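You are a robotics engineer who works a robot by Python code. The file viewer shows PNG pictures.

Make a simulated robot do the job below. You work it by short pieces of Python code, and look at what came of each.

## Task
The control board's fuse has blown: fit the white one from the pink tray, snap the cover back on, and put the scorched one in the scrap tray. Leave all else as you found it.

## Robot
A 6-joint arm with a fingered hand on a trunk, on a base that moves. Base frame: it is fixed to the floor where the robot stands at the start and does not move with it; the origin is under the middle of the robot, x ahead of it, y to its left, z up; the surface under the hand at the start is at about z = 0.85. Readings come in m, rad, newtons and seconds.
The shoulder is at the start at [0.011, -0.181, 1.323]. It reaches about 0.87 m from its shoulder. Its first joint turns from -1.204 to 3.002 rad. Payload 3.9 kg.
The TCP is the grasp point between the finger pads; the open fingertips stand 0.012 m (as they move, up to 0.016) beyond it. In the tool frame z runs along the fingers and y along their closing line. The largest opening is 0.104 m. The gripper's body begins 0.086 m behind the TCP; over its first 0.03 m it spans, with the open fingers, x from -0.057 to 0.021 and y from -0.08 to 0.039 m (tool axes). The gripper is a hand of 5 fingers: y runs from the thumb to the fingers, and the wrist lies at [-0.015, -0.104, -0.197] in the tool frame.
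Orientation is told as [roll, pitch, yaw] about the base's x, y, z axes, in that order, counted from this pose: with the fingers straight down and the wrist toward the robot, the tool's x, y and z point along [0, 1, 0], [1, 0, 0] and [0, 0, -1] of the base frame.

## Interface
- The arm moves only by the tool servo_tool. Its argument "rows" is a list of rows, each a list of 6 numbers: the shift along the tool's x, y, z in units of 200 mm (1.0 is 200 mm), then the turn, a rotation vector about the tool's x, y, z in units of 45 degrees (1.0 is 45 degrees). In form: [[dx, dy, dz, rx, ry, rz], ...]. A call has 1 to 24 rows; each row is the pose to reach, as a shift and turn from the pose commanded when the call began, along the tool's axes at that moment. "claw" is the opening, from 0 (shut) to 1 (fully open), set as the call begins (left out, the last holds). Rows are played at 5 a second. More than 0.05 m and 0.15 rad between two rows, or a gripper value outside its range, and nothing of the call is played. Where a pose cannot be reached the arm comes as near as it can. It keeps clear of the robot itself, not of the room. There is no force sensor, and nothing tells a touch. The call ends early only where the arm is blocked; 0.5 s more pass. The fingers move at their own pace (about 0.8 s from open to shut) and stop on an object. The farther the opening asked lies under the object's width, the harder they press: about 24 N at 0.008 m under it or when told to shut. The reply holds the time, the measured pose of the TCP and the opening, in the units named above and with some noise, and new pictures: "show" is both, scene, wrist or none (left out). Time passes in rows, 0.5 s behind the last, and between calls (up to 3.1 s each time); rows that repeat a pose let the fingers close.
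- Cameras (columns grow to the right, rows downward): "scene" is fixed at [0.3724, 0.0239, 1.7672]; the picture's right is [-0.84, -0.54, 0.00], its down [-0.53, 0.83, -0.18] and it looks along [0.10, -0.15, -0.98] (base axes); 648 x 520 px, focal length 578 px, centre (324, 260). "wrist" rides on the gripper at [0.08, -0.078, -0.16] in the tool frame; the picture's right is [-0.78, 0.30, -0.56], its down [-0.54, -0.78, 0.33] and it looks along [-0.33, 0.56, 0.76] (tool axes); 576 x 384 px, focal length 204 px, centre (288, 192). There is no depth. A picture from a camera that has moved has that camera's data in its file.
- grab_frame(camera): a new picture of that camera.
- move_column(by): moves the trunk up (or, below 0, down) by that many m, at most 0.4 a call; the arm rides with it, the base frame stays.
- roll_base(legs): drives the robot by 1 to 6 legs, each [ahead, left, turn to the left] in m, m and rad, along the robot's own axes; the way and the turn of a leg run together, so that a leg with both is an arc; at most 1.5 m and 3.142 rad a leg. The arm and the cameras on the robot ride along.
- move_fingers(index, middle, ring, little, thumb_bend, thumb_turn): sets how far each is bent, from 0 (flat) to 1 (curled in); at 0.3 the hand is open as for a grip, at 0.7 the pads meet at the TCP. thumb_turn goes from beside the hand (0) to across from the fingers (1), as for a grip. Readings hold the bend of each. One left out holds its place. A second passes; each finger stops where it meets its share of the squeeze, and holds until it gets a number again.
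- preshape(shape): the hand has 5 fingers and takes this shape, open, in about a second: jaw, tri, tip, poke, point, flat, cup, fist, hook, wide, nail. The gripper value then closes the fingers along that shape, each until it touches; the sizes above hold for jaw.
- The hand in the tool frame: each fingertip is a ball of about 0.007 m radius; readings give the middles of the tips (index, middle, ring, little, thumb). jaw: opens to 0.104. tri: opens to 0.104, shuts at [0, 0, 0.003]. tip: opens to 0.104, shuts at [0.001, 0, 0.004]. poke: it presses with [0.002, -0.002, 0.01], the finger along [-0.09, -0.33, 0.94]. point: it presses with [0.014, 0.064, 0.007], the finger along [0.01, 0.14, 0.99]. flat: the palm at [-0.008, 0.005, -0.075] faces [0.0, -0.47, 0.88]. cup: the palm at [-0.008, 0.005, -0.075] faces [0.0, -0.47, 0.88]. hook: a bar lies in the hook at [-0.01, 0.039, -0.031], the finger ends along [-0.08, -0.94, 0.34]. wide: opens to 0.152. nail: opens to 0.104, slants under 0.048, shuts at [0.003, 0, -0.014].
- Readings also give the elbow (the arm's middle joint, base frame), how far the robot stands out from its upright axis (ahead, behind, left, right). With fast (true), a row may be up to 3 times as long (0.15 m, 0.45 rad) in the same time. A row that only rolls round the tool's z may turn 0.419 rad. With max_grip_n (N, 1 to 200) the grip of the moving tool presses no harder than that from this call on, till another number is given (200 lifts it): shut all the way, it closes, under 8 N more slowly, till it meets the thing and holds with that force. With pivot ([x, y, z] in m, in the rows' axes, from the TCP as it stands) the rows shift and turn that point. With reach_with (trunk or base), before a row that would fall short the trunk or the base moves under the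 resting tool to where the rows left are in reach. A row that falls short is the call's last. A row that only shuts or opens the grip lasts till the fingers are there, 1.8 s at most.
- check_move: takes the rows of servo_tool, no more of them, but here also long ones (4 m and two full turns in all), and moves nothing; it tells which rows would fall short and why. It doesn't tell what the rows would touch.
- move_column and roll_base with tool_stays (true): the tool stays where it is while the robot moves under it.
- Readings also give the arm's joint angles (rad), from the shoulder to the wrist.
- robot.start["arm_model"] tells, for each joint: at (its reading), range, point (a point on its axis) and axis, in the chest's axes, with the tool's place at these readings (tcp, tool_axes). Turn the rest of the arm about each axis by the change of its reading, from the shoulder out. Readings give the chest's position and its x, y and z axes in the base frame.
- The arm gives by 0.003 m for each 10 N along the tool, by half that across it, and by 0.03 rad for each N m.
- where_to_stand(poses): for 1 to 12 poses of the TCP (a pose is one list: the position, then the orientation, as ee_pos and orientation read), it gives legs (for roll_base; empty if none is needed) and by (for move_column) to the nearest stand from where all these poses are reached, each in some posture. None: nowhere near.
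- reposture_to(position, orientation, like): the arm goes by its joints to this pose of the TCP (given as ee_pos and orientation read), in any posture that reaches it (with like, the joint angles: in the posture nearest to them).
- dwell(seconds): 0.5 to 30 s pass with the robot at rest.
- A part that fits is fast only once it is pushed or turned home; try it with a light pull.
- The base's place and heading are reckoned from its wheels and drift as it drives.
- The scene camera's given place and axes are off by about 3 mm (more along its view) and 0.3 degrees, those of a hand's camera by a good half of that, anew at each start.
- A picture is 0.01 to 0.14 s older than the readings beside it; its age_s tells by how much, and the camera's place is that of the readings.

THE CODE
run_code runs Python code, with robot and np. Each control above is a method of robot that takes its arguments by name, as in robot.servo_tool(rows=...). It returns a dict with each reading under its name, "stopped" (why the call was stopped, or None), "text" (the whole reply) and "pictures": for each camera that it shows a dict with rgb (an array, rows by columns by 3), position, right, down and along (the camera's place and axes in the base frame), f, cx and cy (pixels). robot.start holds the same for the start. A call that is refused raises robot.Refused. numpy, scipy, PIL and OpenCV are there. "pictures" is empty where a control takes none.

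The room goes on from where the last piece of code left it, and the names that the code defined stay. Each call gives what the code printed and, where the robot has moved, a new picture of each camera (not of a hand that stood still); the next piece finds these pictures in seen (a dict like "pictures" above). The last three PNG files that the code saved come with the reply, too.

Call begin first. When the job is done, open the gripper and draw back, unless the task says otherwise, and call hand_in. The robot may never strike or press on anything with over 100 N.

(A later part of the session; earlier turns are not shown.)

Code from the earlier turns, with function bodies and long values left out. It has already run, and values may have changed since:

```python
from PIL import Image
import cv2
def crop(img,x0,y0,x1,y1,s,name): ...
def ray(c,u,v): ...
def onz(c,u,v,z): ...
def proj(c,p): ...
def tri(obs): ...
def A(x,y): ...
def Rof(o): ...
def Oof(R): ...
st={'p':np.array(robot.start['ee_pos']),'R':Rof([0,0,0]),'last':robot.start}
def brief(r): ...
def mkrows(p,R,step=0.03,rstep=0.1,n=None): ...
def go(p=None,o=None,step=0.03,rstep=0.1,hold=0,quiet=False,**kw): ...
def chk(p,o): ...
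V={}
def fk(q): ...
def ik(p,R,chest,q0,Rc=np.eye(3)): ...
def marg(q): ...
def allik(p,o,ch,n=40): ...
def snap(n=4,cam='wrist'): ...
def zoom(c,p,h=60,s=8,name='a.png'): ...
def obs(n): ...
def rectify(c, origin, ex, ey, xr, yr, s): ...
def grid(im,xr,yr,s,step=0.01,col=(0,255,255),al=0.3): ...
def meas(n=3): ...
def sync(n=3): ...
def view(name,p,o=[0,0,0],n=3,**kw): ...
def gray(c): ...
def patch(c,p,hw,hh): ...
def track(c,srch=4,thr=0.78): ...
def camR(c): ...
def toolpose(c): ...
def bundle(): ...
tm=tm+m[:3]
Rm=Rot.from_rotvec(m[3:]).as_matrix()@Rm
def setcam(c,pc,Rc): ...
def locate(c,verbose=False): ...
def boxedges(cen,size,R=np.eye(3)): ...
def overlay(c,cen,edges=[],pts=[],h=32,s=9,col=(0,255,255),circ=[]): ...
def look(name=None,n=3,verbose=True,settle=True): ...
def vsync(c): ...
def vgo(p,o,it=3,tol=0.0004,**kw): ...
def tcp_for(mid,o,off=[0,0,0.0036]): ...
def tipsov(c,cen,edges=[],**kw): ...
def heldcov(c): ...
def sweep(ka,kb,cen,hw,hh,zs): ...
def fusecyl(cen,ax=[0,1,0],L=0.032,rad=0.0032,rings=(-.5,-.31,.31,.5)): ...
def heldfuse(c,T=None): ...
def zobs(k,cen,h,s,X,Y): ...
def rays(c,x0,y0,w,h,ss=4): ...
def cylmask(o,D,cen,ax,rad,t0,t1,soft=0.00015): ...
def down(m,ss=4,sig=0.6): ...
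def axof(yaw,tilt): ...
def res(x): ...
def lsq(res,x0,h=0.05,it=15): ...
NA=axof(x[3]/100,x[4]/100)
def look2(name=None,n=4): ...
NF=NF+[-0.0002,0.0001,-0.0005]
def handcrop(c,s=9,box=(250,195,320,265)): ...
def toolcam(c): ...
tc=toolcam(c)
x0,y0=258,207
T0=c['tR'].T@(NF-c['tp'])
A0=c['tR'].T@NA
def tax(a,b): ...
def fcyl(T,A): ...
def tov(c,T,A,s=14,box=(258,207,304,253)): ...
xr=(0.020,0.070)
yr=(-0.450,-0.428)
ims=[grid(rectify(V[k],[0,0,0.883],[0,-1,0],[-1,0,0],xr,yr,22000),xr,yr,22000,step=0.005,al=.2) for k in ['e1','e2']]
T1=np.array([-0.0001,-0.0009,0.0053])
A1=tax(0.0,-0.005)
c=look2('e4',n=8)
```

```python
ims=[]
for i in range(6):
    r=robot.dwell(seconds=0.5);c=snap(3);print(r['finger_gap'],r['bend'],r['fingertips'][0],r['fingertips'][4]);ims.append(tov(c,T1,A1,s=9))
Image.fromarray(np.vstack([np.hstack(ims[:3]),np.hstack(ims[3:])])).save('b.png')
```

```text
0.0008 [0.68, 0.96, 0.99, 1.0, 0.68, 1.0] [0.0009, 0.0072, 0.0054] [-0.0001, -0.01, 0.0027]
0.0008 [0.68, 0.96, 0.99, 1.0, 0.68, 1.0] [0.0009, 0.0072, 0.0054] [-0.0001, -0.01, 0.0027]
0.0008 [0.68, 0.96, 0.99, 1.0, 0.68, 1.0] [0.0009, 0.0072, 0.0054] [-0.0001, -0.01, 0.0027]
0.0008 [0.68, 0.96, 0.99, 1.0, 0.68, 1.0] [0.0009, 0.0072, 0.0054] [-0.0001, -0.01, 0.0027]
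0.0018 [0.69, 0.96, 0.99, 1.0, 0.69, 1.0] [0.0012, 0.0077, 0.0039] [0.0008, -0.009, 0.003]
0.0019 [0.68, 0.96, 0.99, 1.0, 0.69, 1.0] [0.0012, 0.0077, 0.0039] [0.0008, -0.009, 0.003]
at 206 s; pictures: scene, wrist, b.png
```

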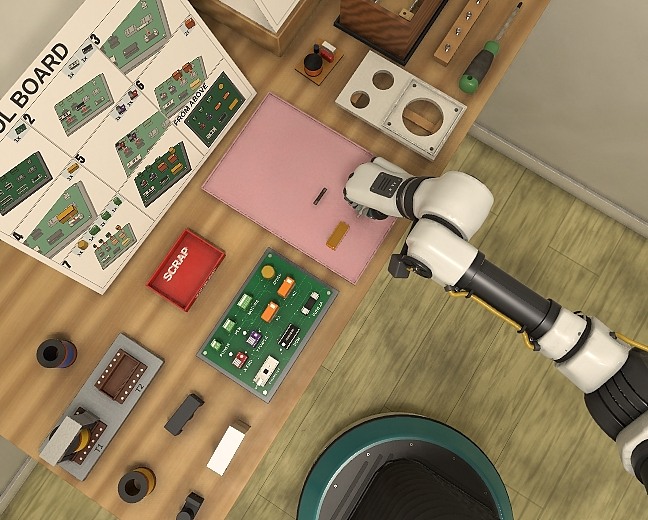

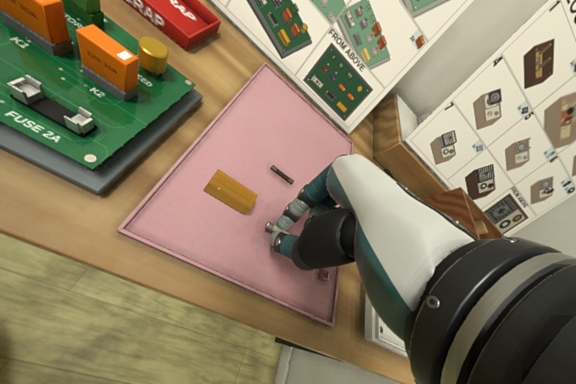

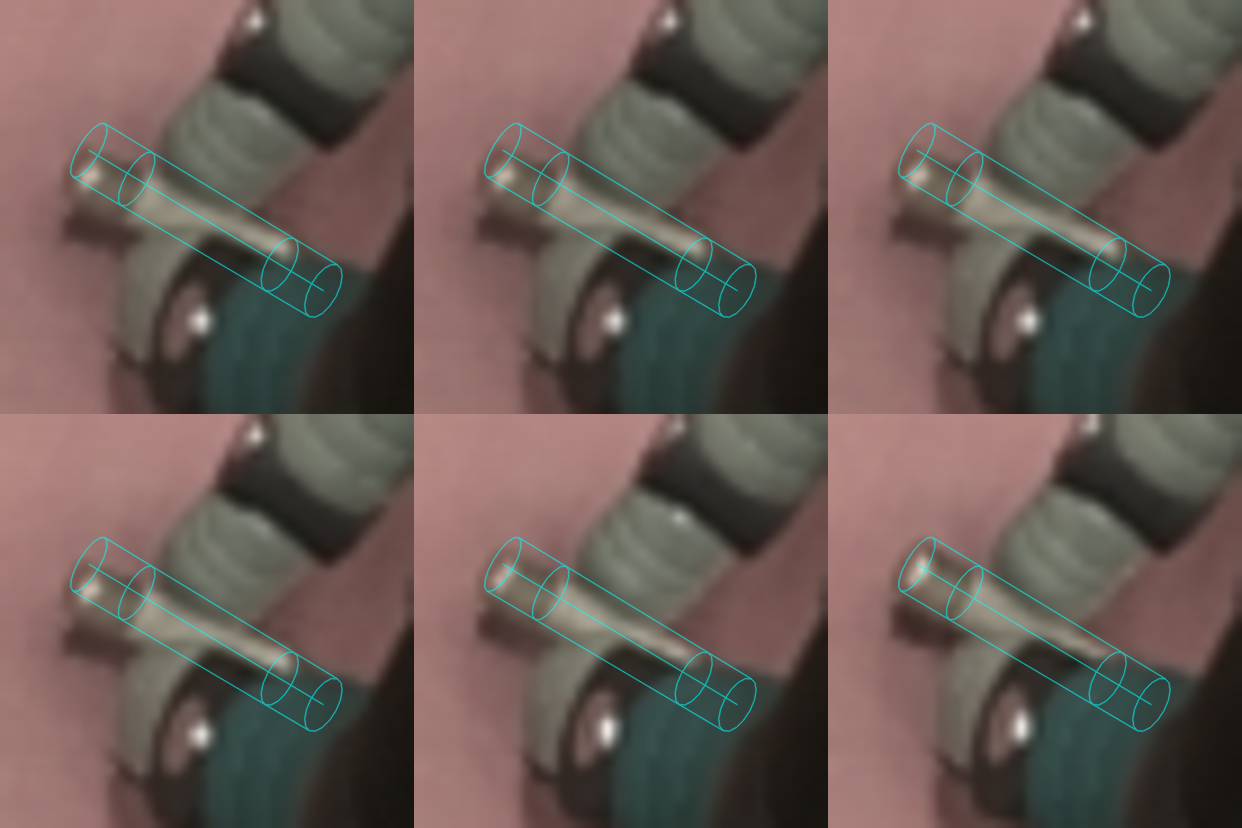

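```python
ims=[];ref=None
for i in range(12):
    r=robot.dwell(seconds=0.7);c=snap(2);g=c['rgb'][207:253,258:304].astype(float)
    d=0 if ref is None else np.abs(cv2.GaussianBlur(g-ref,(0,0),1)).max();ref=g
    print(r['time_s'],r['finger_gap'],r['bend'],r['fingertips'][0],r['fingertips'][4],round(d,1));ims.append(tov(c,T1,A1,s=7))
Image.fromarray(np.vstack([np.hstack(ims[i:i+4]) for i in (0,4,8)])).save('b.png')
```

```text
206.2 0.0019 [0.68, 0.96, 0.99, 1.0, 0.69, 1.0] [0.0012, 0.0077, 0.0039] [0.0008, -0.009, 0.003] 0
206.9 0.0019 [0.68, 0.96, 0.99, 1.0, 0.69, 1.0] [0.0012, 0.0077, 0.0039] [0.0008, -0.009, 0.003] 8.6
207.6 0.0018 [0.69, 0.96, 0.99, 1.0, 0.69, 1.0] [0.0012, 0.0077, 0.0039] [-0.0001, -0.0099, 0.0039] 17.3
208.3 0.0018 [0.69, 0.96, 0.99, 1.0, 0.69, 1.0] [0.0012, 0.0077, 0.0039] [-0.0001, -0.0099, 0.0039] 5.4
209.0 0.0018 [0.69, 0.96, 0.99, 1.0, 0.69, 1.0] [0.0012, 0.0077, 0.0039] [-0.0001, -0.0099, 0.0039] 3.5
209.7 0.0018 [0.69, 0.96, 0.99, 1.0, 0.69, 1.0] [0.0012, 0.0077, 0.0039] [-0.0001, -0.0099, 0.0039] 10.0
210.4 0.0018 [0.69, 0.96, 0.99, 1.0, 0.69, 1.0] [0.0012, 0.0077, 0.0039] [-0.0001, -0.0099, 0.0039] 13.8
211.1 0.0018 [0.69, 0.96, 0.99, 1.0, 0.69, 1.0] [0.0012, 0.0077, 0.0039] [-0.0001, -0.0099, 0.0039] 13.0
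211.8 0.0018 [0.69, 0.96, 0.99, 1.0, 0.69, 1.0] [0.0012, 0.0077, 0.0039] [-0.0001, -0.0099, 0.0039] 10.8
212.5 0.0018 [0.69, 0.96, 0.99, 1.0, 0.69, 1.0] [0.0012, 0.0077, 0.0039] [-0.0001, -0.0099, 0.0039] 2.7
213.2 0.0002 [0.68, 0.96, 0.99, 1.0, 0.7, 1.0] [0.0012, 0.0077, 0.0039] [-0.0014, -0.0097, 0.0036] 41.8
213.9 0.0025 [0.68, 0.96, 0.99, 1.0, 0.69, 1.0] [0.0012, 0.0077, 0.0039] [-0.0001, -0.0089, 0.0032] 32.7
at 214 s; pictures: scene, wrist, b.png
```

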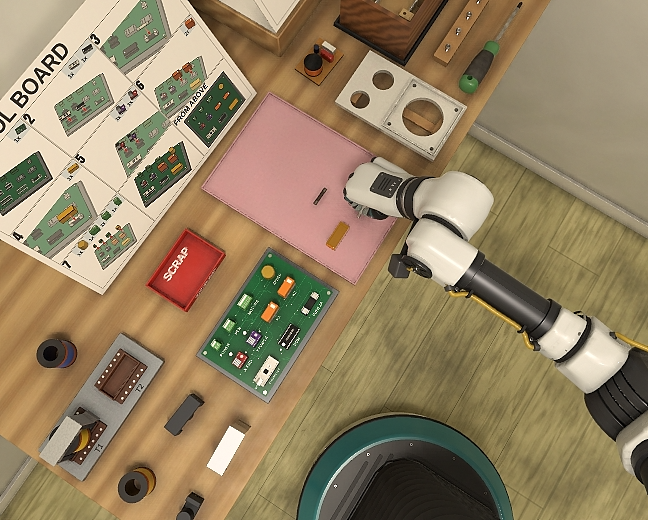

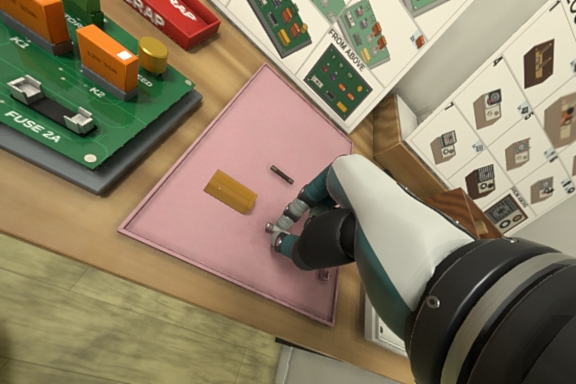

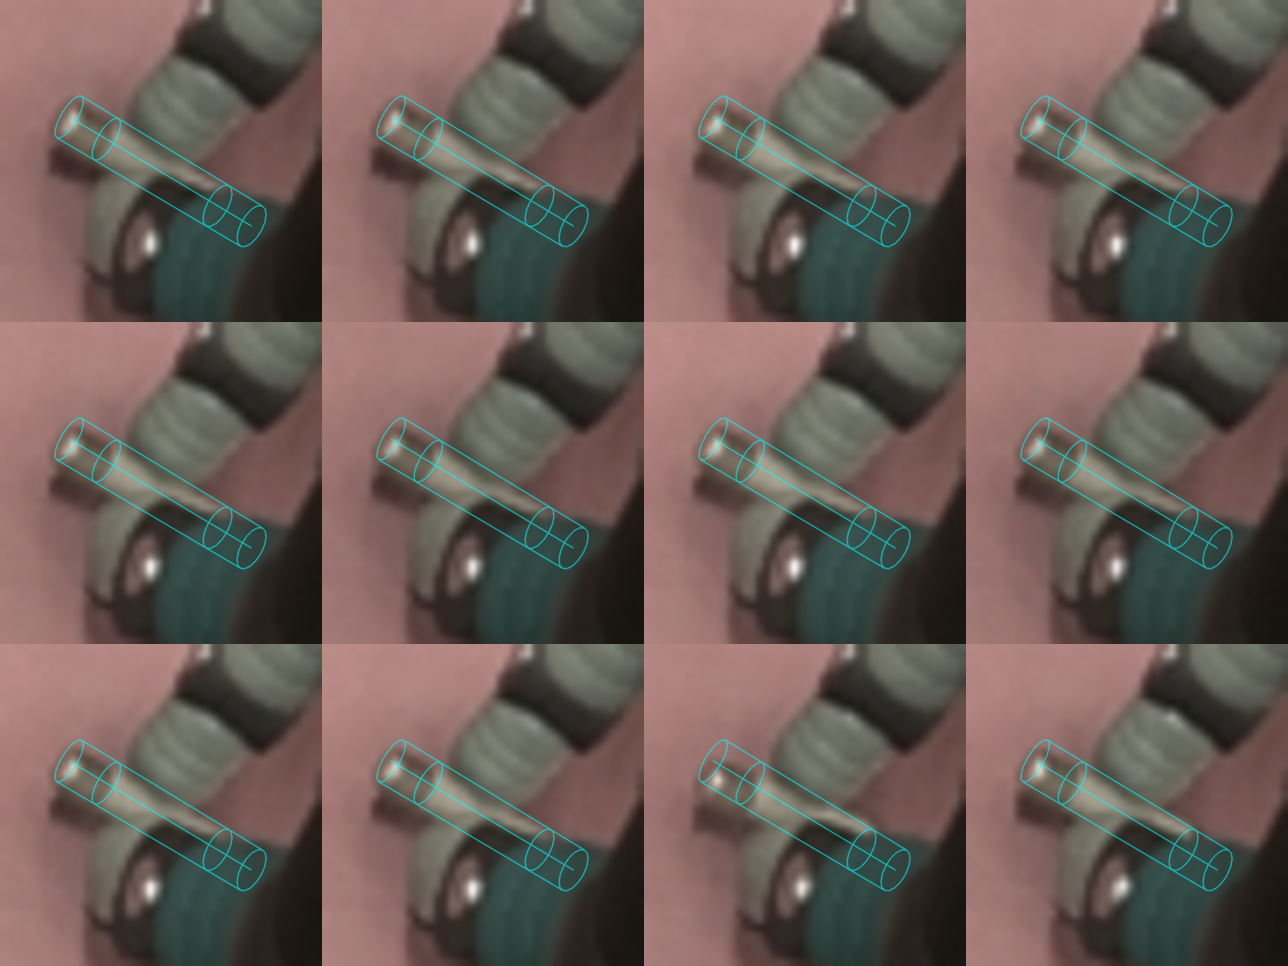

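```python
T1=np.array([-0.0002,-0.0011,0.0053]);A1=tax(0.0,-0.005)
FU=np.array([0.43865,-0.04472,0.882])
def fusepos(c): return c['tp']+c['tR']@T1,c['tR']@A1
def holder():
    E_=[]
    for sy in(1,-1):
        for sx in(1,-1):
            E_.append((FU+[sx*.0046,sy*.0098,.002],FU+[sx*.0046,sy*.0167,.002]))
        E_.append((FU+[.0036,sy*.01645,0],FU+[-.0036,sy*.01645,0]))
    return E_
def show_ins(c,name='a.png'):
    p,a=fusepos(c);print('fuse-target mm',(p-FU)*1000,'axis',a)
    u,v=281,230;im0=tov(c,T1,A1,s=11,box=(252,201,310,259));im=handcrop(c,11,(252,201,310,259));ov=im.copy()
    f=lambda p:tuple(int(round(a*16-8)) for a in (proj(c,p)-[252,201])*11)
    for a,b in holder(): cv2.line(ov,f(a),f(b),(255,0,255),1,cv2.LINE_AA,4)
    Image.fromarray(np.hstack([im0,cv2.addWeighted(ov,.5,im,.5,0)])).save(name)
    return p-FU
vsync(V['e4'])
OI=np.array([0.0,-0.06,0.002])
PI=FU-Rof(OI)@T1;print(PI)
go([0.445,-0.20,0.925],OI,step=0.012,hold=0)
go(PI+[0,-0.004,0.04],OI,step=0.015,hold=0)
go(PI+[0,-0.002,0.022],OI,step=0.005,hold=1);c=look2('i0');e=show_ins(c)
```

```text
[ 0.4394 -0.0445  0.8874]
t 215.4 pos [ 0.444  -0.1997  0.924 ] ori [ 0.005 -0.057  0.   ] gap 0.0025 stopped None | cmd [ 0.445 -0.2    0.925] [ 0.    -0.06   0.002]
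t 218.5 pos [ 0.4379 -0.0511  0.927 ] ori [ 0.005 -0.057  0.001] gap 0.0025 stopped None | cmd [ 0.4394 -0.0485  0.9274] [ 0.    -0.06   0.002]
t 219.9 pos [ 0.4394 -0.0472  0.9081] ori [ 0.005 -0.057  0.001] gap 0.0022 stopped None | cmd [ 0.4394 -0.0465  0.9094] [ 0.    -0.06   0.002]
n 30 tcp [ 0.4385 -0.0478  0.9086] ori [ 0.0045 -0.0593 -0.0004] gap 0.0022 tips [ 0.0012  0.0077  0.0039 -0.0001 -0.0089  0.0032]
fuse-target mm [-0.9494 -3.2425 21.2552] axis [-0.0001  1.      0.0095]
at 220 s; pictures: scene, wrist, a.png
```

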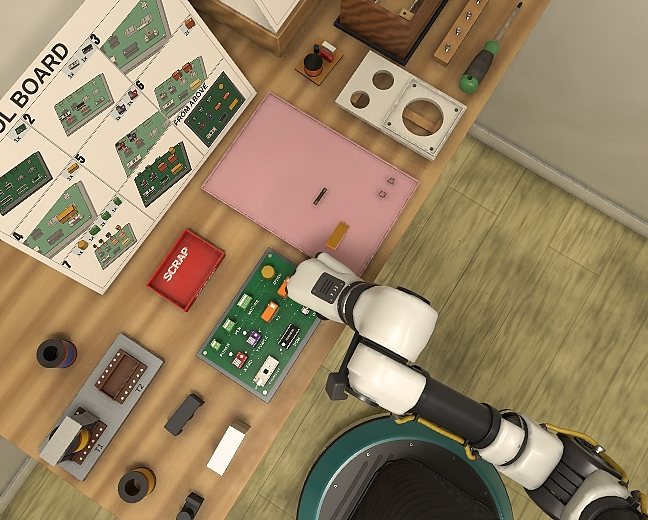

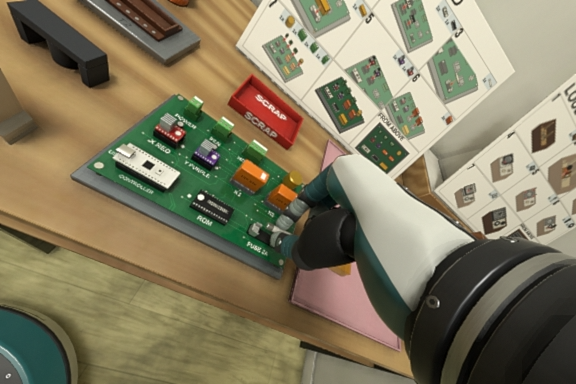

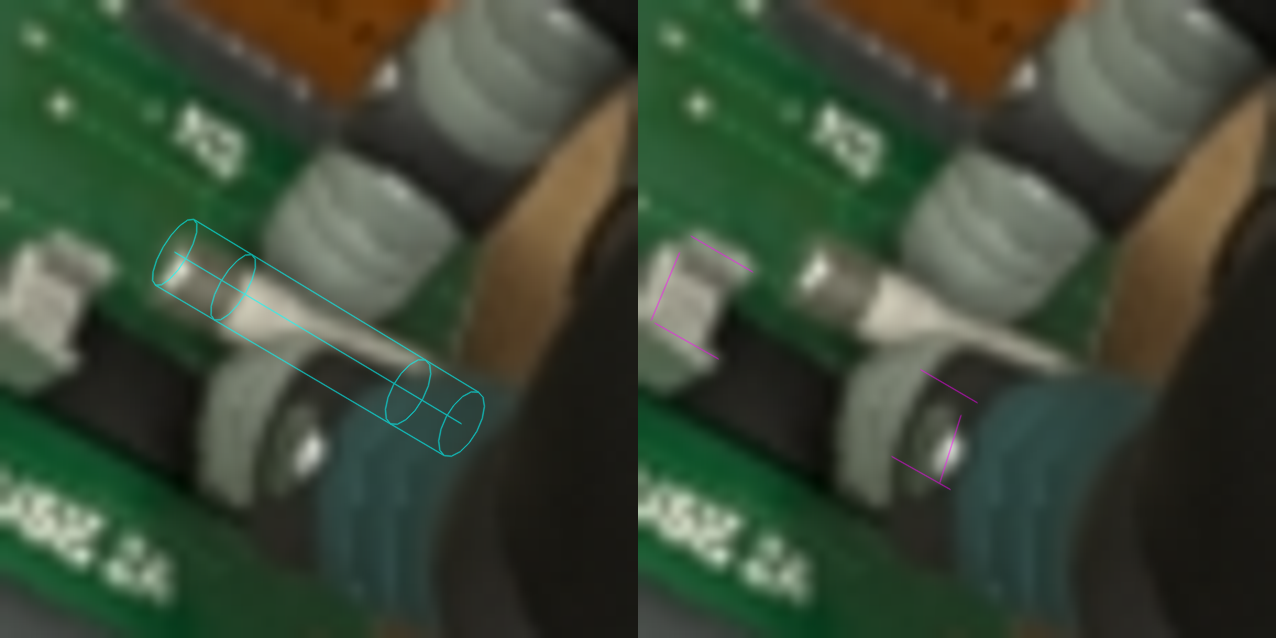

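```python
T1=np.array([-0.0002,-0.0014,0.0053]);A1=tax(-0.03,-0.005)
p,a=fusepos(c);e=p-FU
go(st['p']+[-e[0],-e[1]-0.0004,0.0085-e[2]],Oof(st['R'])+[0,0,-0.02],step=0.003,hold=1);c=look2('i1');e=show_ins(c)
```

```text
t 221.8 pos [ 0.4388 -0.0453  0.8949] ori [ 0.008 -0.057 -0.018] gap 0.0022 stopped None | cmd [ 0.4407 -0.0437  0.8966] [ 0.    -0.06  -0.018]
n 30 tcp [ 0.4392 -0.0449  0.8951] ori [ 0.0086 -0.0582 -0.0177] gap 0.0022 tips [ 0.0012  0.0077  0.0039 -0.0001 -0.0089  0.0032]
fuse-target mm [-0.4988 -0.3364  7.6914] axis [-0.013   0.9998  0.0118]
at 222 s; pictures: scene, wrist, a.png
```

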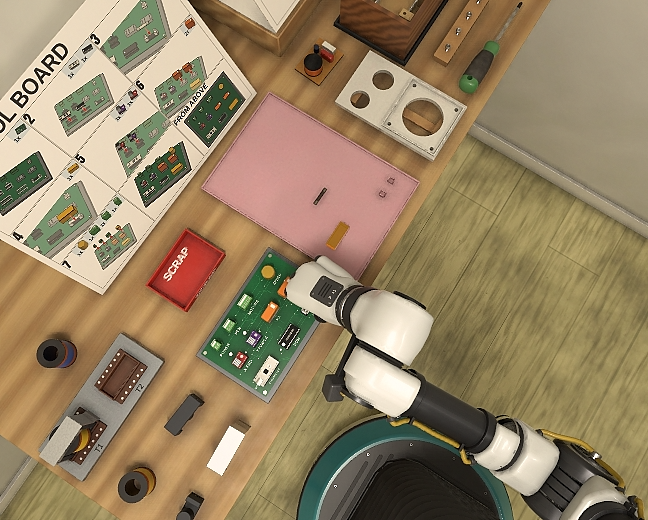

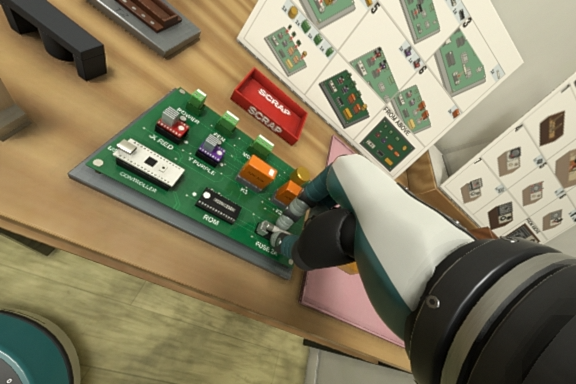

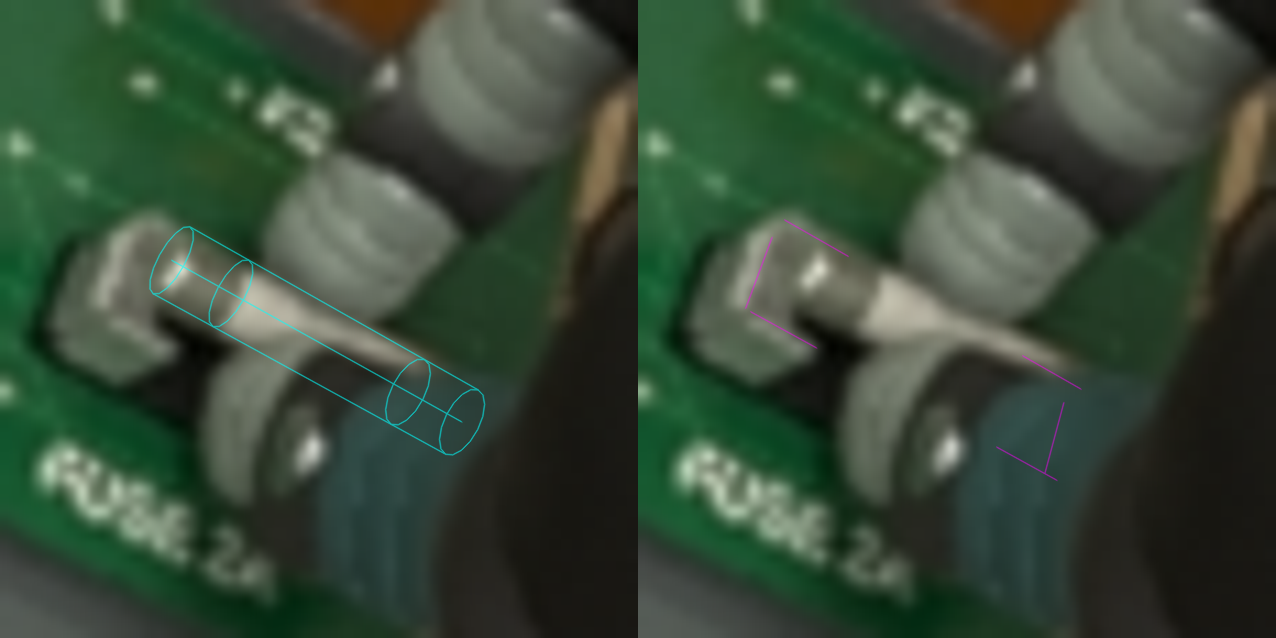

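```python
go(st['p']+[0.0008,0.0005,-0.0047],step=0.0015,hold=1);c=look2('i2');e=show_ins(c)
```

```text
t 224.0 pos [ 0.4406 -0.044   0.89  ] ori [ 0.007 -0.057 -0.018] gap 0.0011 stopped None | cmd [ 0.4415 -0.0432  0.8919] [ 0.    -0.06  -0.018]
n 30 tcp [ 0.4402 -0.0441  0.8911] ori [ 0.0087 -0.0588 -0.0171] gap 0.0011 tips [ 0.0018  0.0071  0.0039  0.0009 -0.0096  0.0029]
fuse-target mm [0.4623 0.4929 3.7669] axis [-0.0137  0.9998  0.0119]
at 224 s; pictures: scene, wrist, a.png
```

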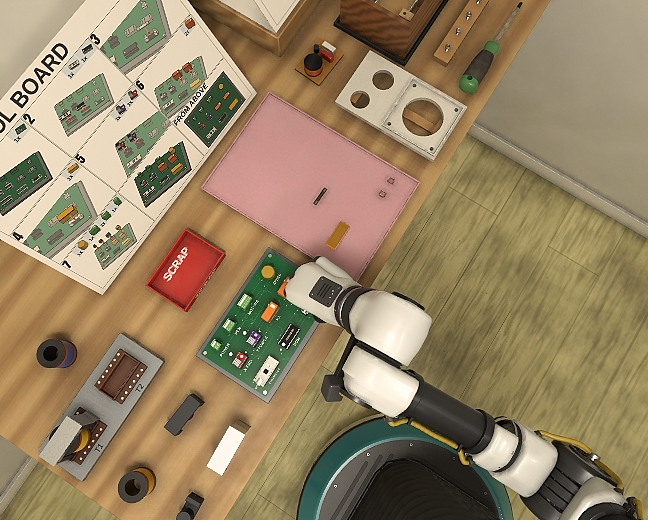

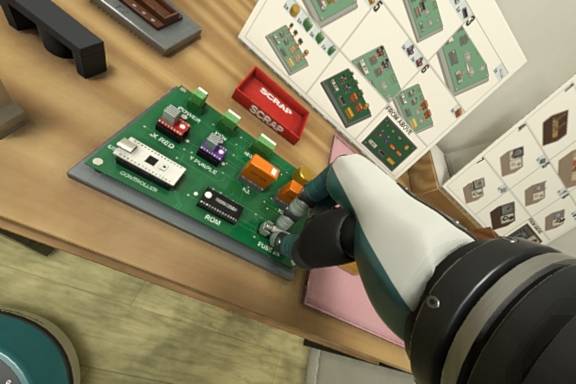

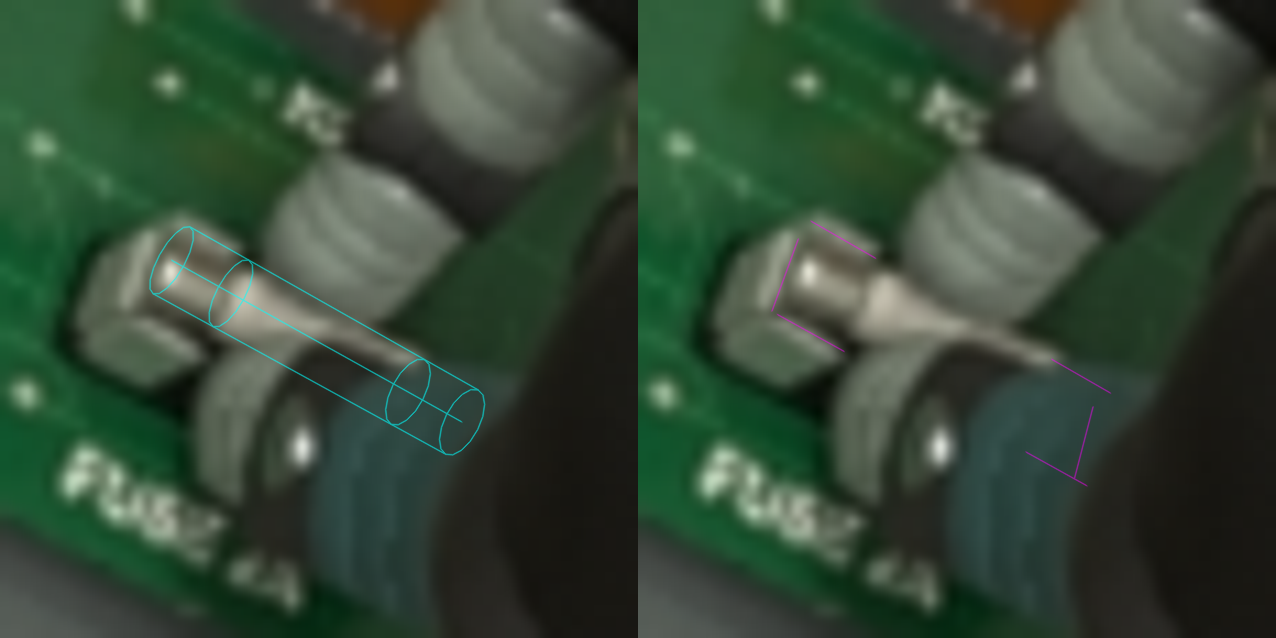

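```python
go(st['p']+[-0.0002,-0.0007,-0.0012],step=0.001,hold=0)
go(st['p']+[0,0,-0.0023],step=0.001,hold=1);c=look2('i3');e=show_ins(c)
```

```text
t 225.0 pos [ 0.4397 -0.0446  0.8897] ori [ 0.009 -0.059 -0.017] gap 0.001 stopped None | cmd [ 0.4413 -0.0439  0.8907] [ 0.    -0.06  -0.018]
t 225.9 pos [ 0.44   -0.0452  0.8883] ori [ 0.007 -0.059 -0.017] gap 0.0032 stopped None | cmd [ 0.4413 -0.0439  0.8884] [ 0.    -0.06  -0.018]
n 27 tcp [ 0.4393 -0.0451  0.8888] ori [ 0.008  -0.059  -0.0179] gap 0.0032 tips [ 0.002   0.0065  0.0038  0.0012 -0.0099  0.0029]
fuse-target mm [-0.4623 -0.4869  1.4005] axis [-0.0128  0.9999  0.0112]
at 226 s; pictures: scene, wrist, a.png
```

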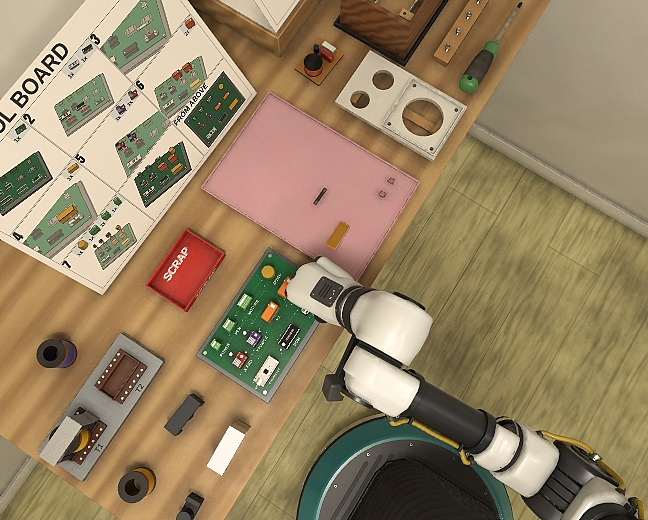

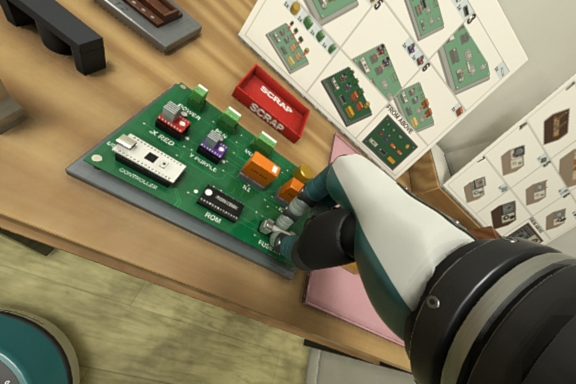

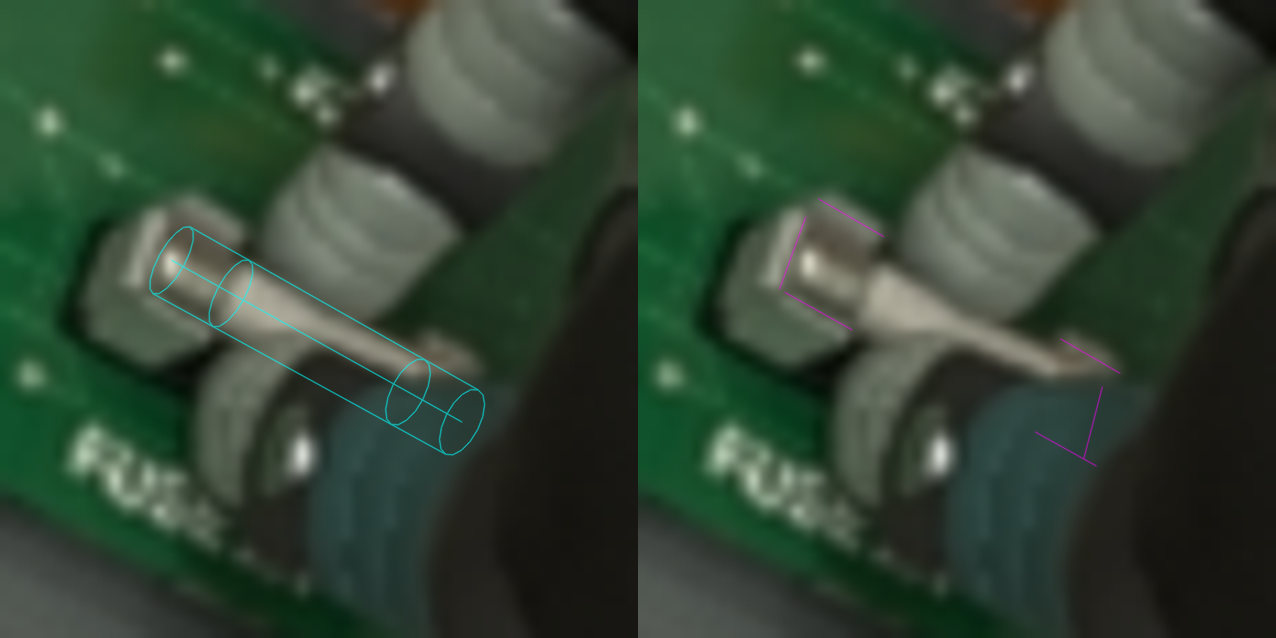

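```python
go(st['p']+[0.0002,0.0002,-0.0022],step=0.0008,hold=1);c=look2('i4');e=show_ins(c)
```

```text
t 227.3 pos [ 0.4387 -0.0448  0.8872] ori [ 0.006 -0.06  -0.016] gap 0.0032 stopped None | cmd [ 0.4415 -0.0437  0.8862] [ 0.    -0.06  -0.018]
n 27 tcp [ 0.4393 -0.0447  0.8879] ori [ 0.0062 -0.0607 -0.018 ] gap 0.0032 tips [ 0.0005  0.008   0.0044  0.0012 -0.0099  0.0029]
fuse-target mm [-0.4161 -0.1435  0.484 ] axis [-0.0126  0.9999  0.0094]
at 228 s; pictures: scene, wrist, a.png
```

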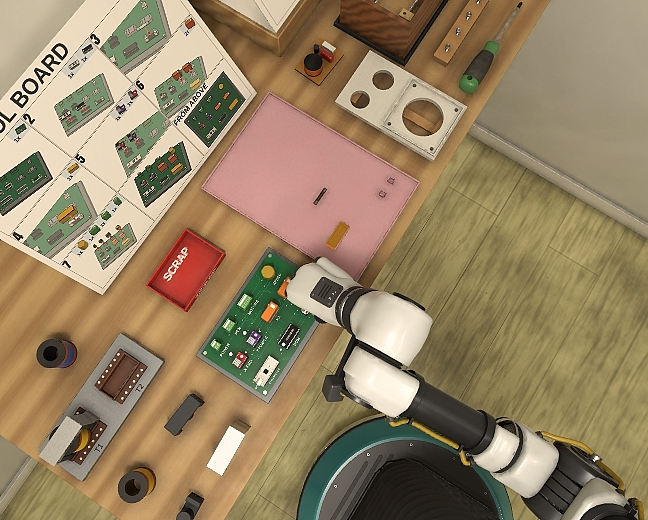

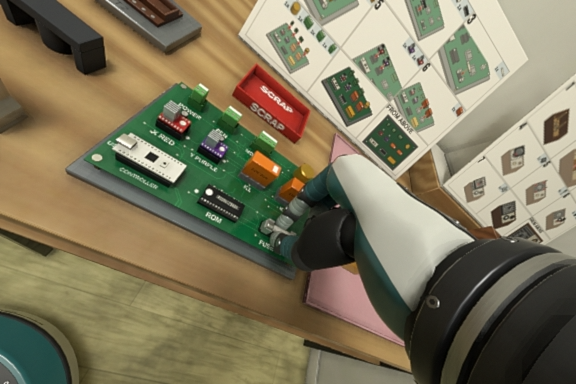

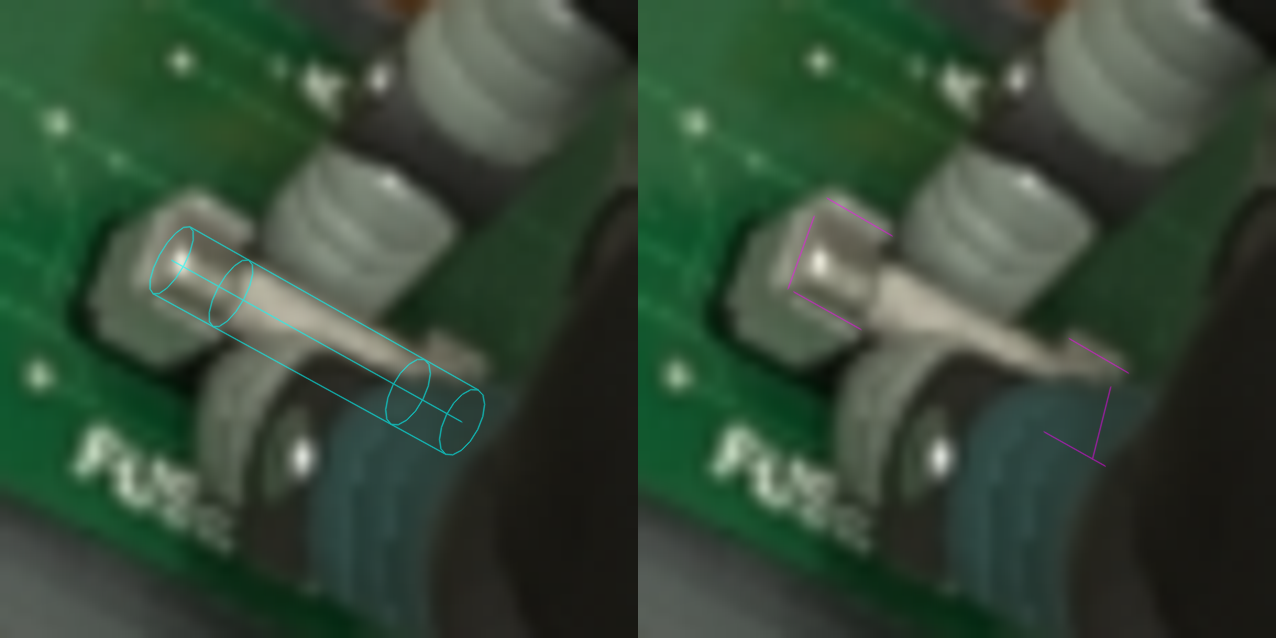

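```python
go(st['p']+[0,0,0.001],hold=0)
go(hold=3,claw=0.135);c=look2('j0')
go(st['p']+[0,0,0.035],step=0.006,hold=0);c=look2();vsync(c)
go(V['f1']['tp'],Oof(V['f1']['tR']),hold=1);c=look2('j1',n=6);vsync(c)
go([0.45,-0.16,0.895],[0,-0.12,0],hold=1);c=look2('j2',n=6);vsync(c)
go(V['f2']['tp'],Oof(V['f2']['tR']),hold=1);c=look2('j3',n=6);vsync(c)
def cmp_fuse(cols,z=0.882,name='a.png'):
    xr=(0.020,0.070);yr=(-0.450,-0.428)
    Image.fromarray(np.hstack([np.vstack([grid(rectify(V[k],[0,0,z],[0,-1,0],[-1,0,0],xr,yr,12000),xr,yr,12000,step=0.005,al=.2) for k in col]) for col in cols])).save(name)
cmp_fuse([['f1','p1','f2'],['j1','j2','j3']])
```

```text
t 228.5 pos [ 0.4392 -0.0448  0.8872] ori [ 0.006 -0.06  -0.016] gap 0.0036 stopped None | cmd [ 0.4415 -0.0437  0.8872] [ 0.    -0.06  -0.018]
t 230.3 pos [ 0.4407 -0.0447  0.885 ] ori [ 0.011 -0.057 -0.018] gap 0.0127 stopped None | cmd [ 0.4415 -0.0437  0.8872] [ 0.    -0.06  -0.018]
n 25 tcp [ 0.4404 -0.0444  0.8854] ori [ 0.0074 -0.0591 -0.0178] gap 0.0127 tips [ 0.0016  0.0121  0.0042  0.0006 -0.0158  0.003 ]
t 232.4 pos [ 0.4399 -0.0454  0.9212] ori [ 0.008 -0.059 -0.018] gap 0.0125 stopped None | cmd [ 0.4415 -0.0437  0.9222] [ 0.    -0.06  -0.018]
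n 31 tcp [ 0.4402 -0.0456  0.9211] ori [ 0.0073 -0.0589 -0.0179] gap 0.0125 tips [ 0.0014  0.0143  0.0044 -0.0006 -0.0156  0.003 ]
t 234.3 pos [ 0.5177 -0.1258  0.9207] ori [-0.003 -0.009  0.003] gap 0.0125 stopped None | cmd [ 0.5175 -0.1242  0.9193] [-0.0037 -0.0038  0.002 ]
n 22 tcp [ 0.5184 -0.125   0.9205] ori [-0.0025 -0.0084  0.0031] gap 0.0125 tips [ 0.0014  0.0143  0.0044 -0.0006 -0.0156  0.003 ]
t 236.1 pos [ 0.4498 -0.1573  0.8945] ori [-0.005 -0.115  0.001] gap 0.0125 stopped None | cmd [ 0.45  -0.16   0.895] [ 0.   -0.12  0.  ]
n 22 tcp [ 0.449  -0.1581  0.895 ] ori [-0.0052 -0.114   0.0021] gap 0.0125 tips [ 0.0014  0.0143  0.0044 -0.0006 -0.0156  0.003 ]
t 237.8 pos [ 0.3995 -0.1265  0.9212] ori [ 0.001 -0.005 -0.003] gap 0.0125 stopped None | cmd [ 0.3991 -0.1255  0.921 ] [ 0.0017 -0.0019  0.0005]
n 31 tcp [ 0.3997 -0.127   0.9214] ori [ 0.0002 -0.0046 -0.0004] gap 0.0125 tips [ 0.0014  0.0143  0.0044 -0.0006 -0.0156  0.003 ]
at 238 s; pictures: scene, wrist, a.png
```

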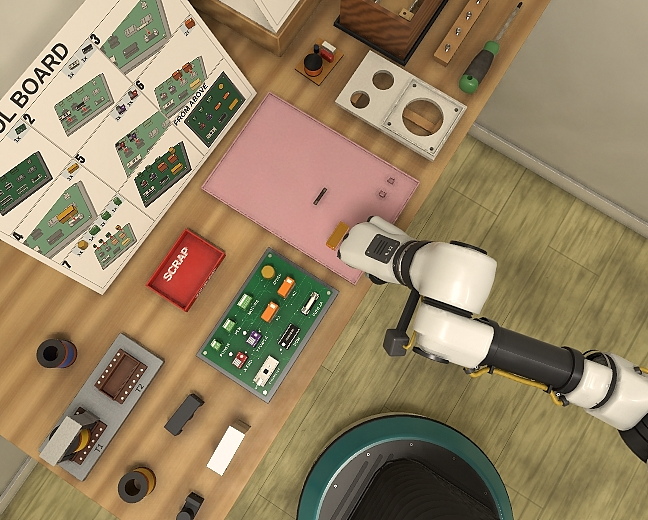

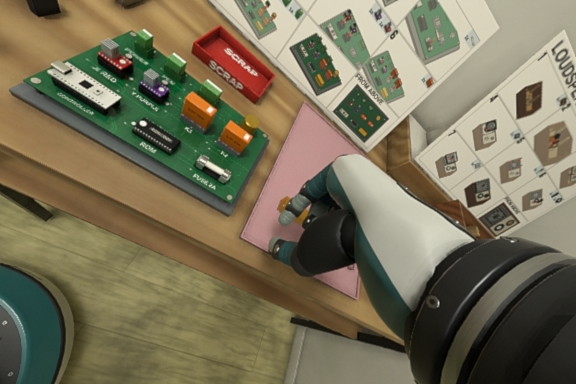

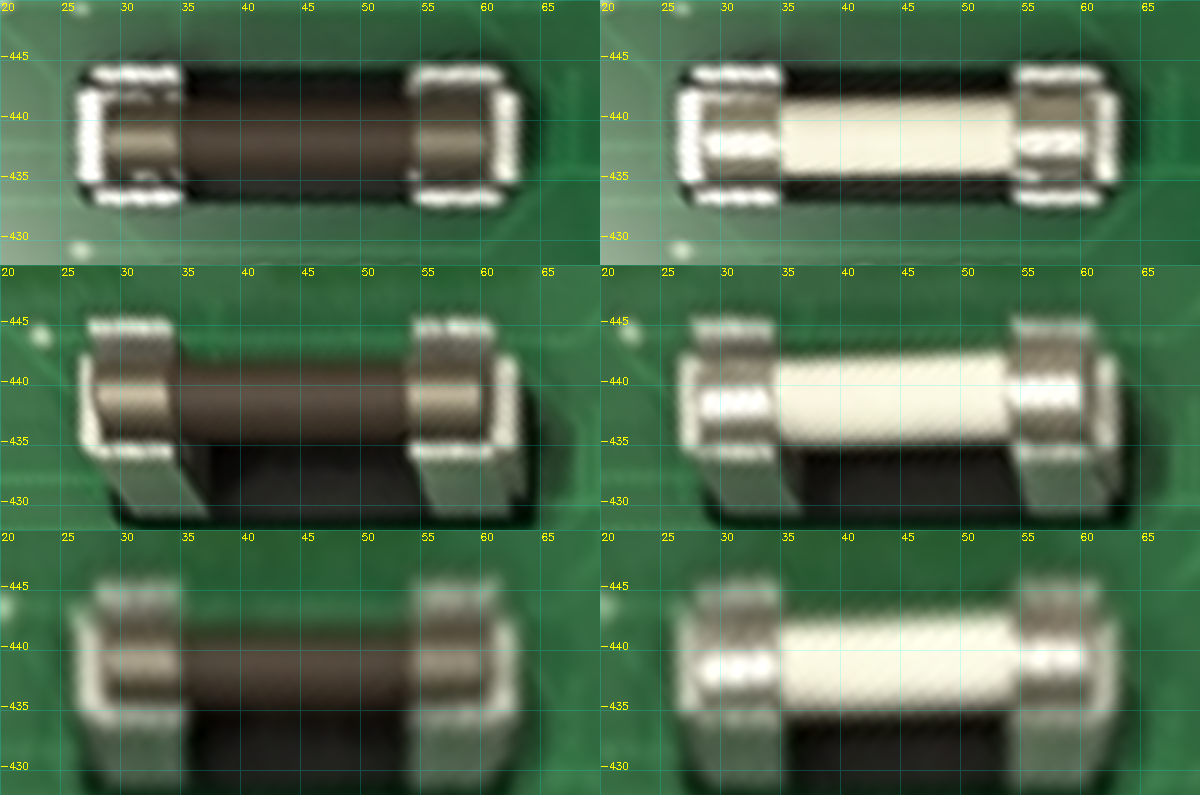

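```python
go([0.42,-0.09,0.94],[0,-0.25,0.0],hold=0)
r=robot.preshape(shape='poke');print(r['text'])
OP=np.array([0,-0.28,0.0])
tip=np.array(r['fingertips'][0])
PP=FU+[0,0,0.0032+0.007]-Rof(OP)@tip;print(PP)
go(PP+[0,-0.003,0.03],OP,hold=1,step=0.015);c=look2('q0')
for t in c['tips']: print(c['tp']+c['tR']@t)
Image.fromarray(overlay(c,c['tp']-[0,0,0.01],fusecyl(FU),circ=[(c['ti'],0.007)],h=45,s=9)).save('a.png')
```

```text
t 240.2 pos [ 0.421  -0.0895  0.9393] ori [ 0.005 -0.249  0.002] gap 0.0125 stopped None | cmd [ 0.42 -0.09  0.94] [ 0.   -0.25  0.  ]
time_s: 241.8
ee_pos: [0.4208, -0.0894, 0.9393]
orientation: [0.005, -0.249, 0.002]
finger_gap: 0.0
shape: poke
bend: [0.69, 0.9, 0.91, 0.92, 1.0, 0.92]
fingertips: [[0.0018, 0.0037, 0.0044], [-0.0095, -0.003, -0.0415], [-0.0248, -0.0069, -0.0489], [-0.0378, -0.009, -0.0547], [0.0124, 0.0015, -0.0359]]
joint angles: [-0.159, 0.565, 0.0, 2.056, 0.332, -0.955, 0.311]
elbow: [-0.0335, -0.1023, 1.0405]
trunk travel left (down, up): [-0.424, 0.033]
robot x, y, heading: [-0.029, 0.2537, -0.004]
stands out: [0.489, 0.297, 0.287, 0.434]
chest position: [-0.0577, 0.2509, 1.3209]
chest axes: [[1.0, -0.0013, -0.0035], [0.0013, 1.0, 0.0031], [0.0035, -0.0031, 1.0]]
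[ 0.4339 -0.0465  0.8954]
t 243.3 pos [ 0.4357 -0.0484  0.9245] ori [ 0.001 -0.274 -0.001] gap 0.0 stopped None | cmd [ 0.4339 -0.0495  0.9254] [ 0.   -0.28  0.  ]
n 29 tcp [ 0.4343 -0.0471  0.9239] ori [ 0.002  -0.2746  0.0011] gap 0.0 tips [ 0.0012 -0.0001  0.0027  0.006  -0.004  -0.0412]
[ 0.435  -0.0459  0.9213]
[ 0.4184 -0.0565  0.9682]
[ 0.4132 -0.0729  0.9746]
[ 0.4098 -0.0863  0.9801]
[ 0.4193 -0.0412  0.9625]
at 244 s; pictures: scene, wrist, a.png
```

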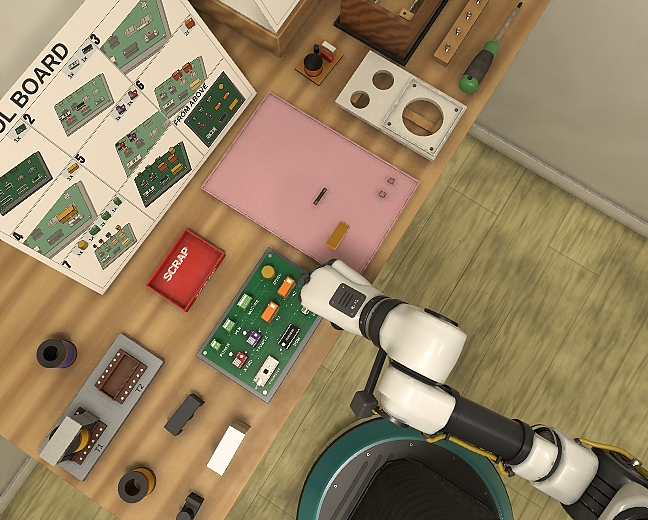

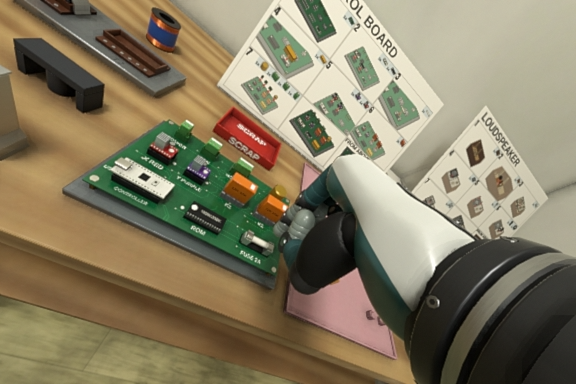

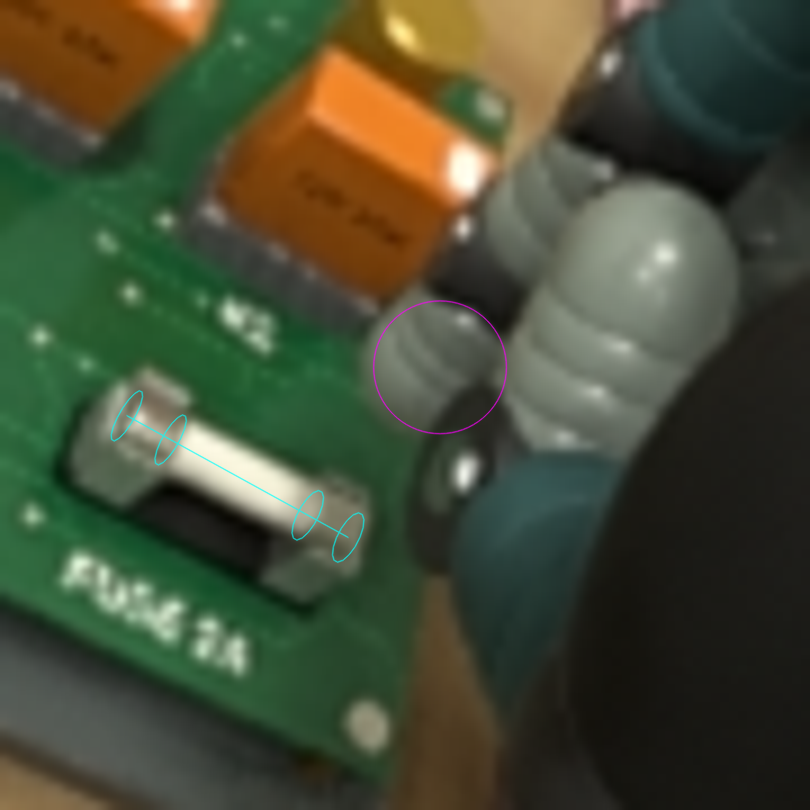

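```python
PT=np.array([0.002,0.0,0.0035])
def poketip(c): return c['tp']+c['tR']@PT
TT=FU+[0,0,0.0032+0.0072]
def pshow(c):
    print('tip-target mm',(poketip(c)-TT)*1000,'cmd',st['p'],'read tip',c['tips'][0])
    return overlay(c,FU,[],circ=[(poketip(c),0.007)],h=30,s=7)
e=poketip(c)-TT
go(st['p']+[-e[0],-e[1]-0.0008,0.012-e[2]],step=0.005,hold=1);c=look2();i1=pshow(c)
e=poketip(c)-TT
go(st['p']+[-e[0],-e[1],0.004-e[2]],step=0.003,hold=1);c=look2('q1');i2=pshow(c)
Image.fromarray(np.hstack([i1,i2])).save('a.png')
```

```text
t 245.1 pos [ 0.4378 -0.0491  0.9091] ori [ 0.001 -0.274  0.001] gap 0.0 stopped None | cmd [ 0.4372 -0.0499  0.9093] [ 0.   -0.28  0.  ]
n 29 tcp [ 0.438  -0.0487  0.9088] ori [ 0.0013 -0.2759  0.0007] gap 0.0 tips [ 0.0012 -0.0001  0.0027  0.006  -0.004  -0.0412]
tip-target mm [ 0.3178 -1.9533 13.0348] cmd [ 0.4372 -0.0499  0.9093] read tip [ 0.0012 -0.0001  0.0027]
t 246.9 pos [ 0.4371 -0.0462  0.8995] ori [ 0.001 -0.274  0.001] gap 0.0 stopped None | cmd [ 0.4369 -0.048   0.9002] [ 0.   -0.28  0.  ]
n 27 tcp [ 0.4368 -0.0462  0.8998] ori [ 0.0007 -0.2754  0.0006] gap 0.0 tips [ 0.0012 -0.0001  0.0027  0.006  -0.004  -0.0412]
tip-target mm [-0.8974  0.4808  4.0165] cmd [ 0.4369 -0.048   0.9002] read tip [ 0.0012 -0.0001  0.0027]
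at 247 s; pictures: scene, wrist, a.png
```

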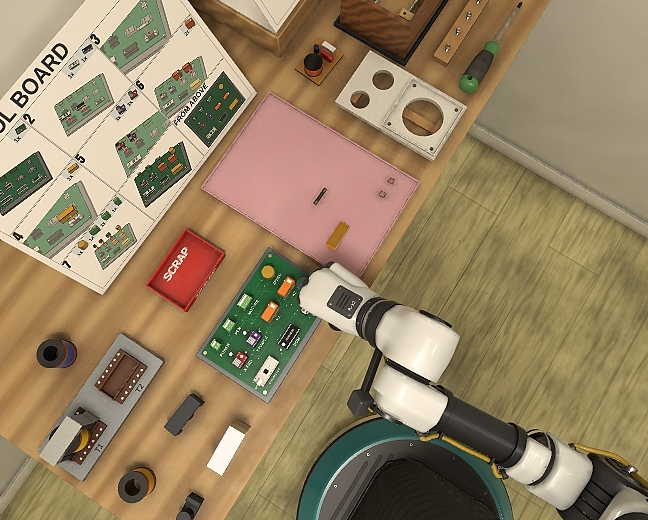

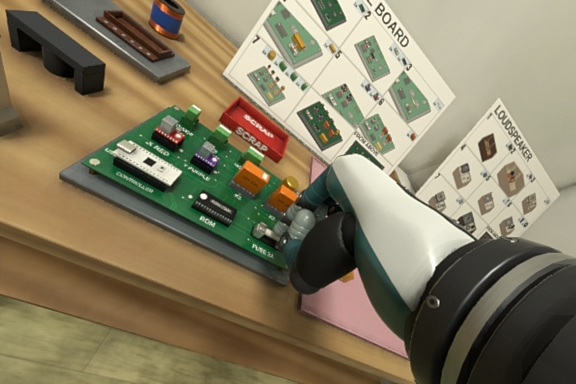

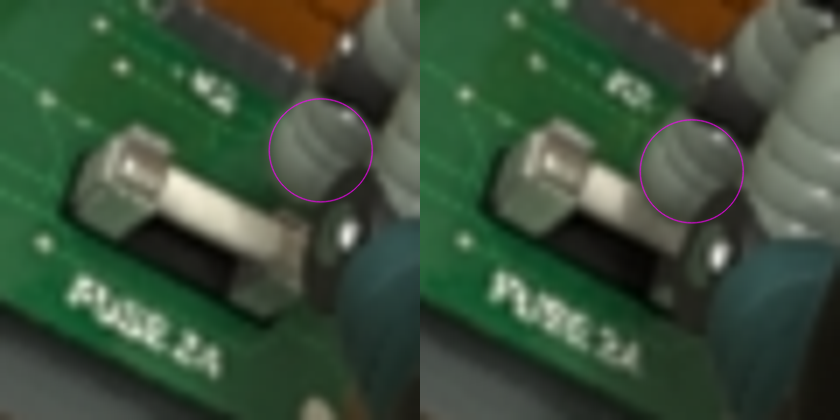

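```python
ims=[]
z0=st['p'][2]-0.004
go(st['p']+[0.0008,-0.0004,-0.004],step=0.002,hold=1,quiet=True);c=look2('q2');ims.append(pshow(c))
for i in range(3):
    go(st['p']+[0,0,-0.002],step=0.001,hold=1,quiet=True);c=look2('q%d'%(3+i));ims.append(pshow(c));print('  cmd depth',(z0-st['p'][2])*1000)
Image.fromarray(np.vstack([np.hstack(ims[:2]),np.hstack(ims[2:])])).save('a.png')
```

```text
n 26 tcp [ 0.4375 -0.0472  0.8956] ori [ 0.0019 -0.2768  0.0018] gap 0.0 tips [ 0.0032  0.0002  0.0024  0.006  -0.004  -0.0412]
tip-target mm [-0.2253 -0.4435 -0.1256] cmd [ 0.4377 -0.0484  0.8962] read tip [0.0032 0.0002 0.0024]
n 26 tcp [ 0.4369 -0.0469  0.8948] ori [ 0.0012 -0.2775  0.0006] gap 0.0 tips [ 0.0021  0.0002  0.0024  0.006  -0.004  -0.0412]
tip-target mm [-0.7508 -0.1788 -0.9305] cmd [ 0.4377 -0.0484  0.8942] read tip [0.0021 0.0002 0.0024]
  cmd depth 2.0000000000000018
n 26 tcp [ 0.4373 -0.0466  0.8944] ori [ 0.0021 -0.2772  0.0021] gap 0.0 tips [ 0.0026  0.0013  0.0031  0.006  -0.004  -0.0412]
tip-target mm [-0.4102  0.084  -1.411 ] cmd [ 0.4377 -0.0484  0.8922] read tip [0.0026 0.0013 0.0031]
  cmd depth 4.0000000000000036
n 26 tcp [ 0.4376 -0.0462  0.8939] ori [ 0.0003 -0.2811  0.0026] gap 0.0 tips [ 0.0026  0.0013  0.0031  0.006  -0.004  -0.0412]
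tip-target mm [-0.0438  0.4769 -1.906 ] cmd [ 0.4377 -0.0484  0.8902] read tip [0.0026 0.0013 0.0031]
  cmd depth 6.000000000000005
at 253 s; pictures: scene, wrist, a.png
```

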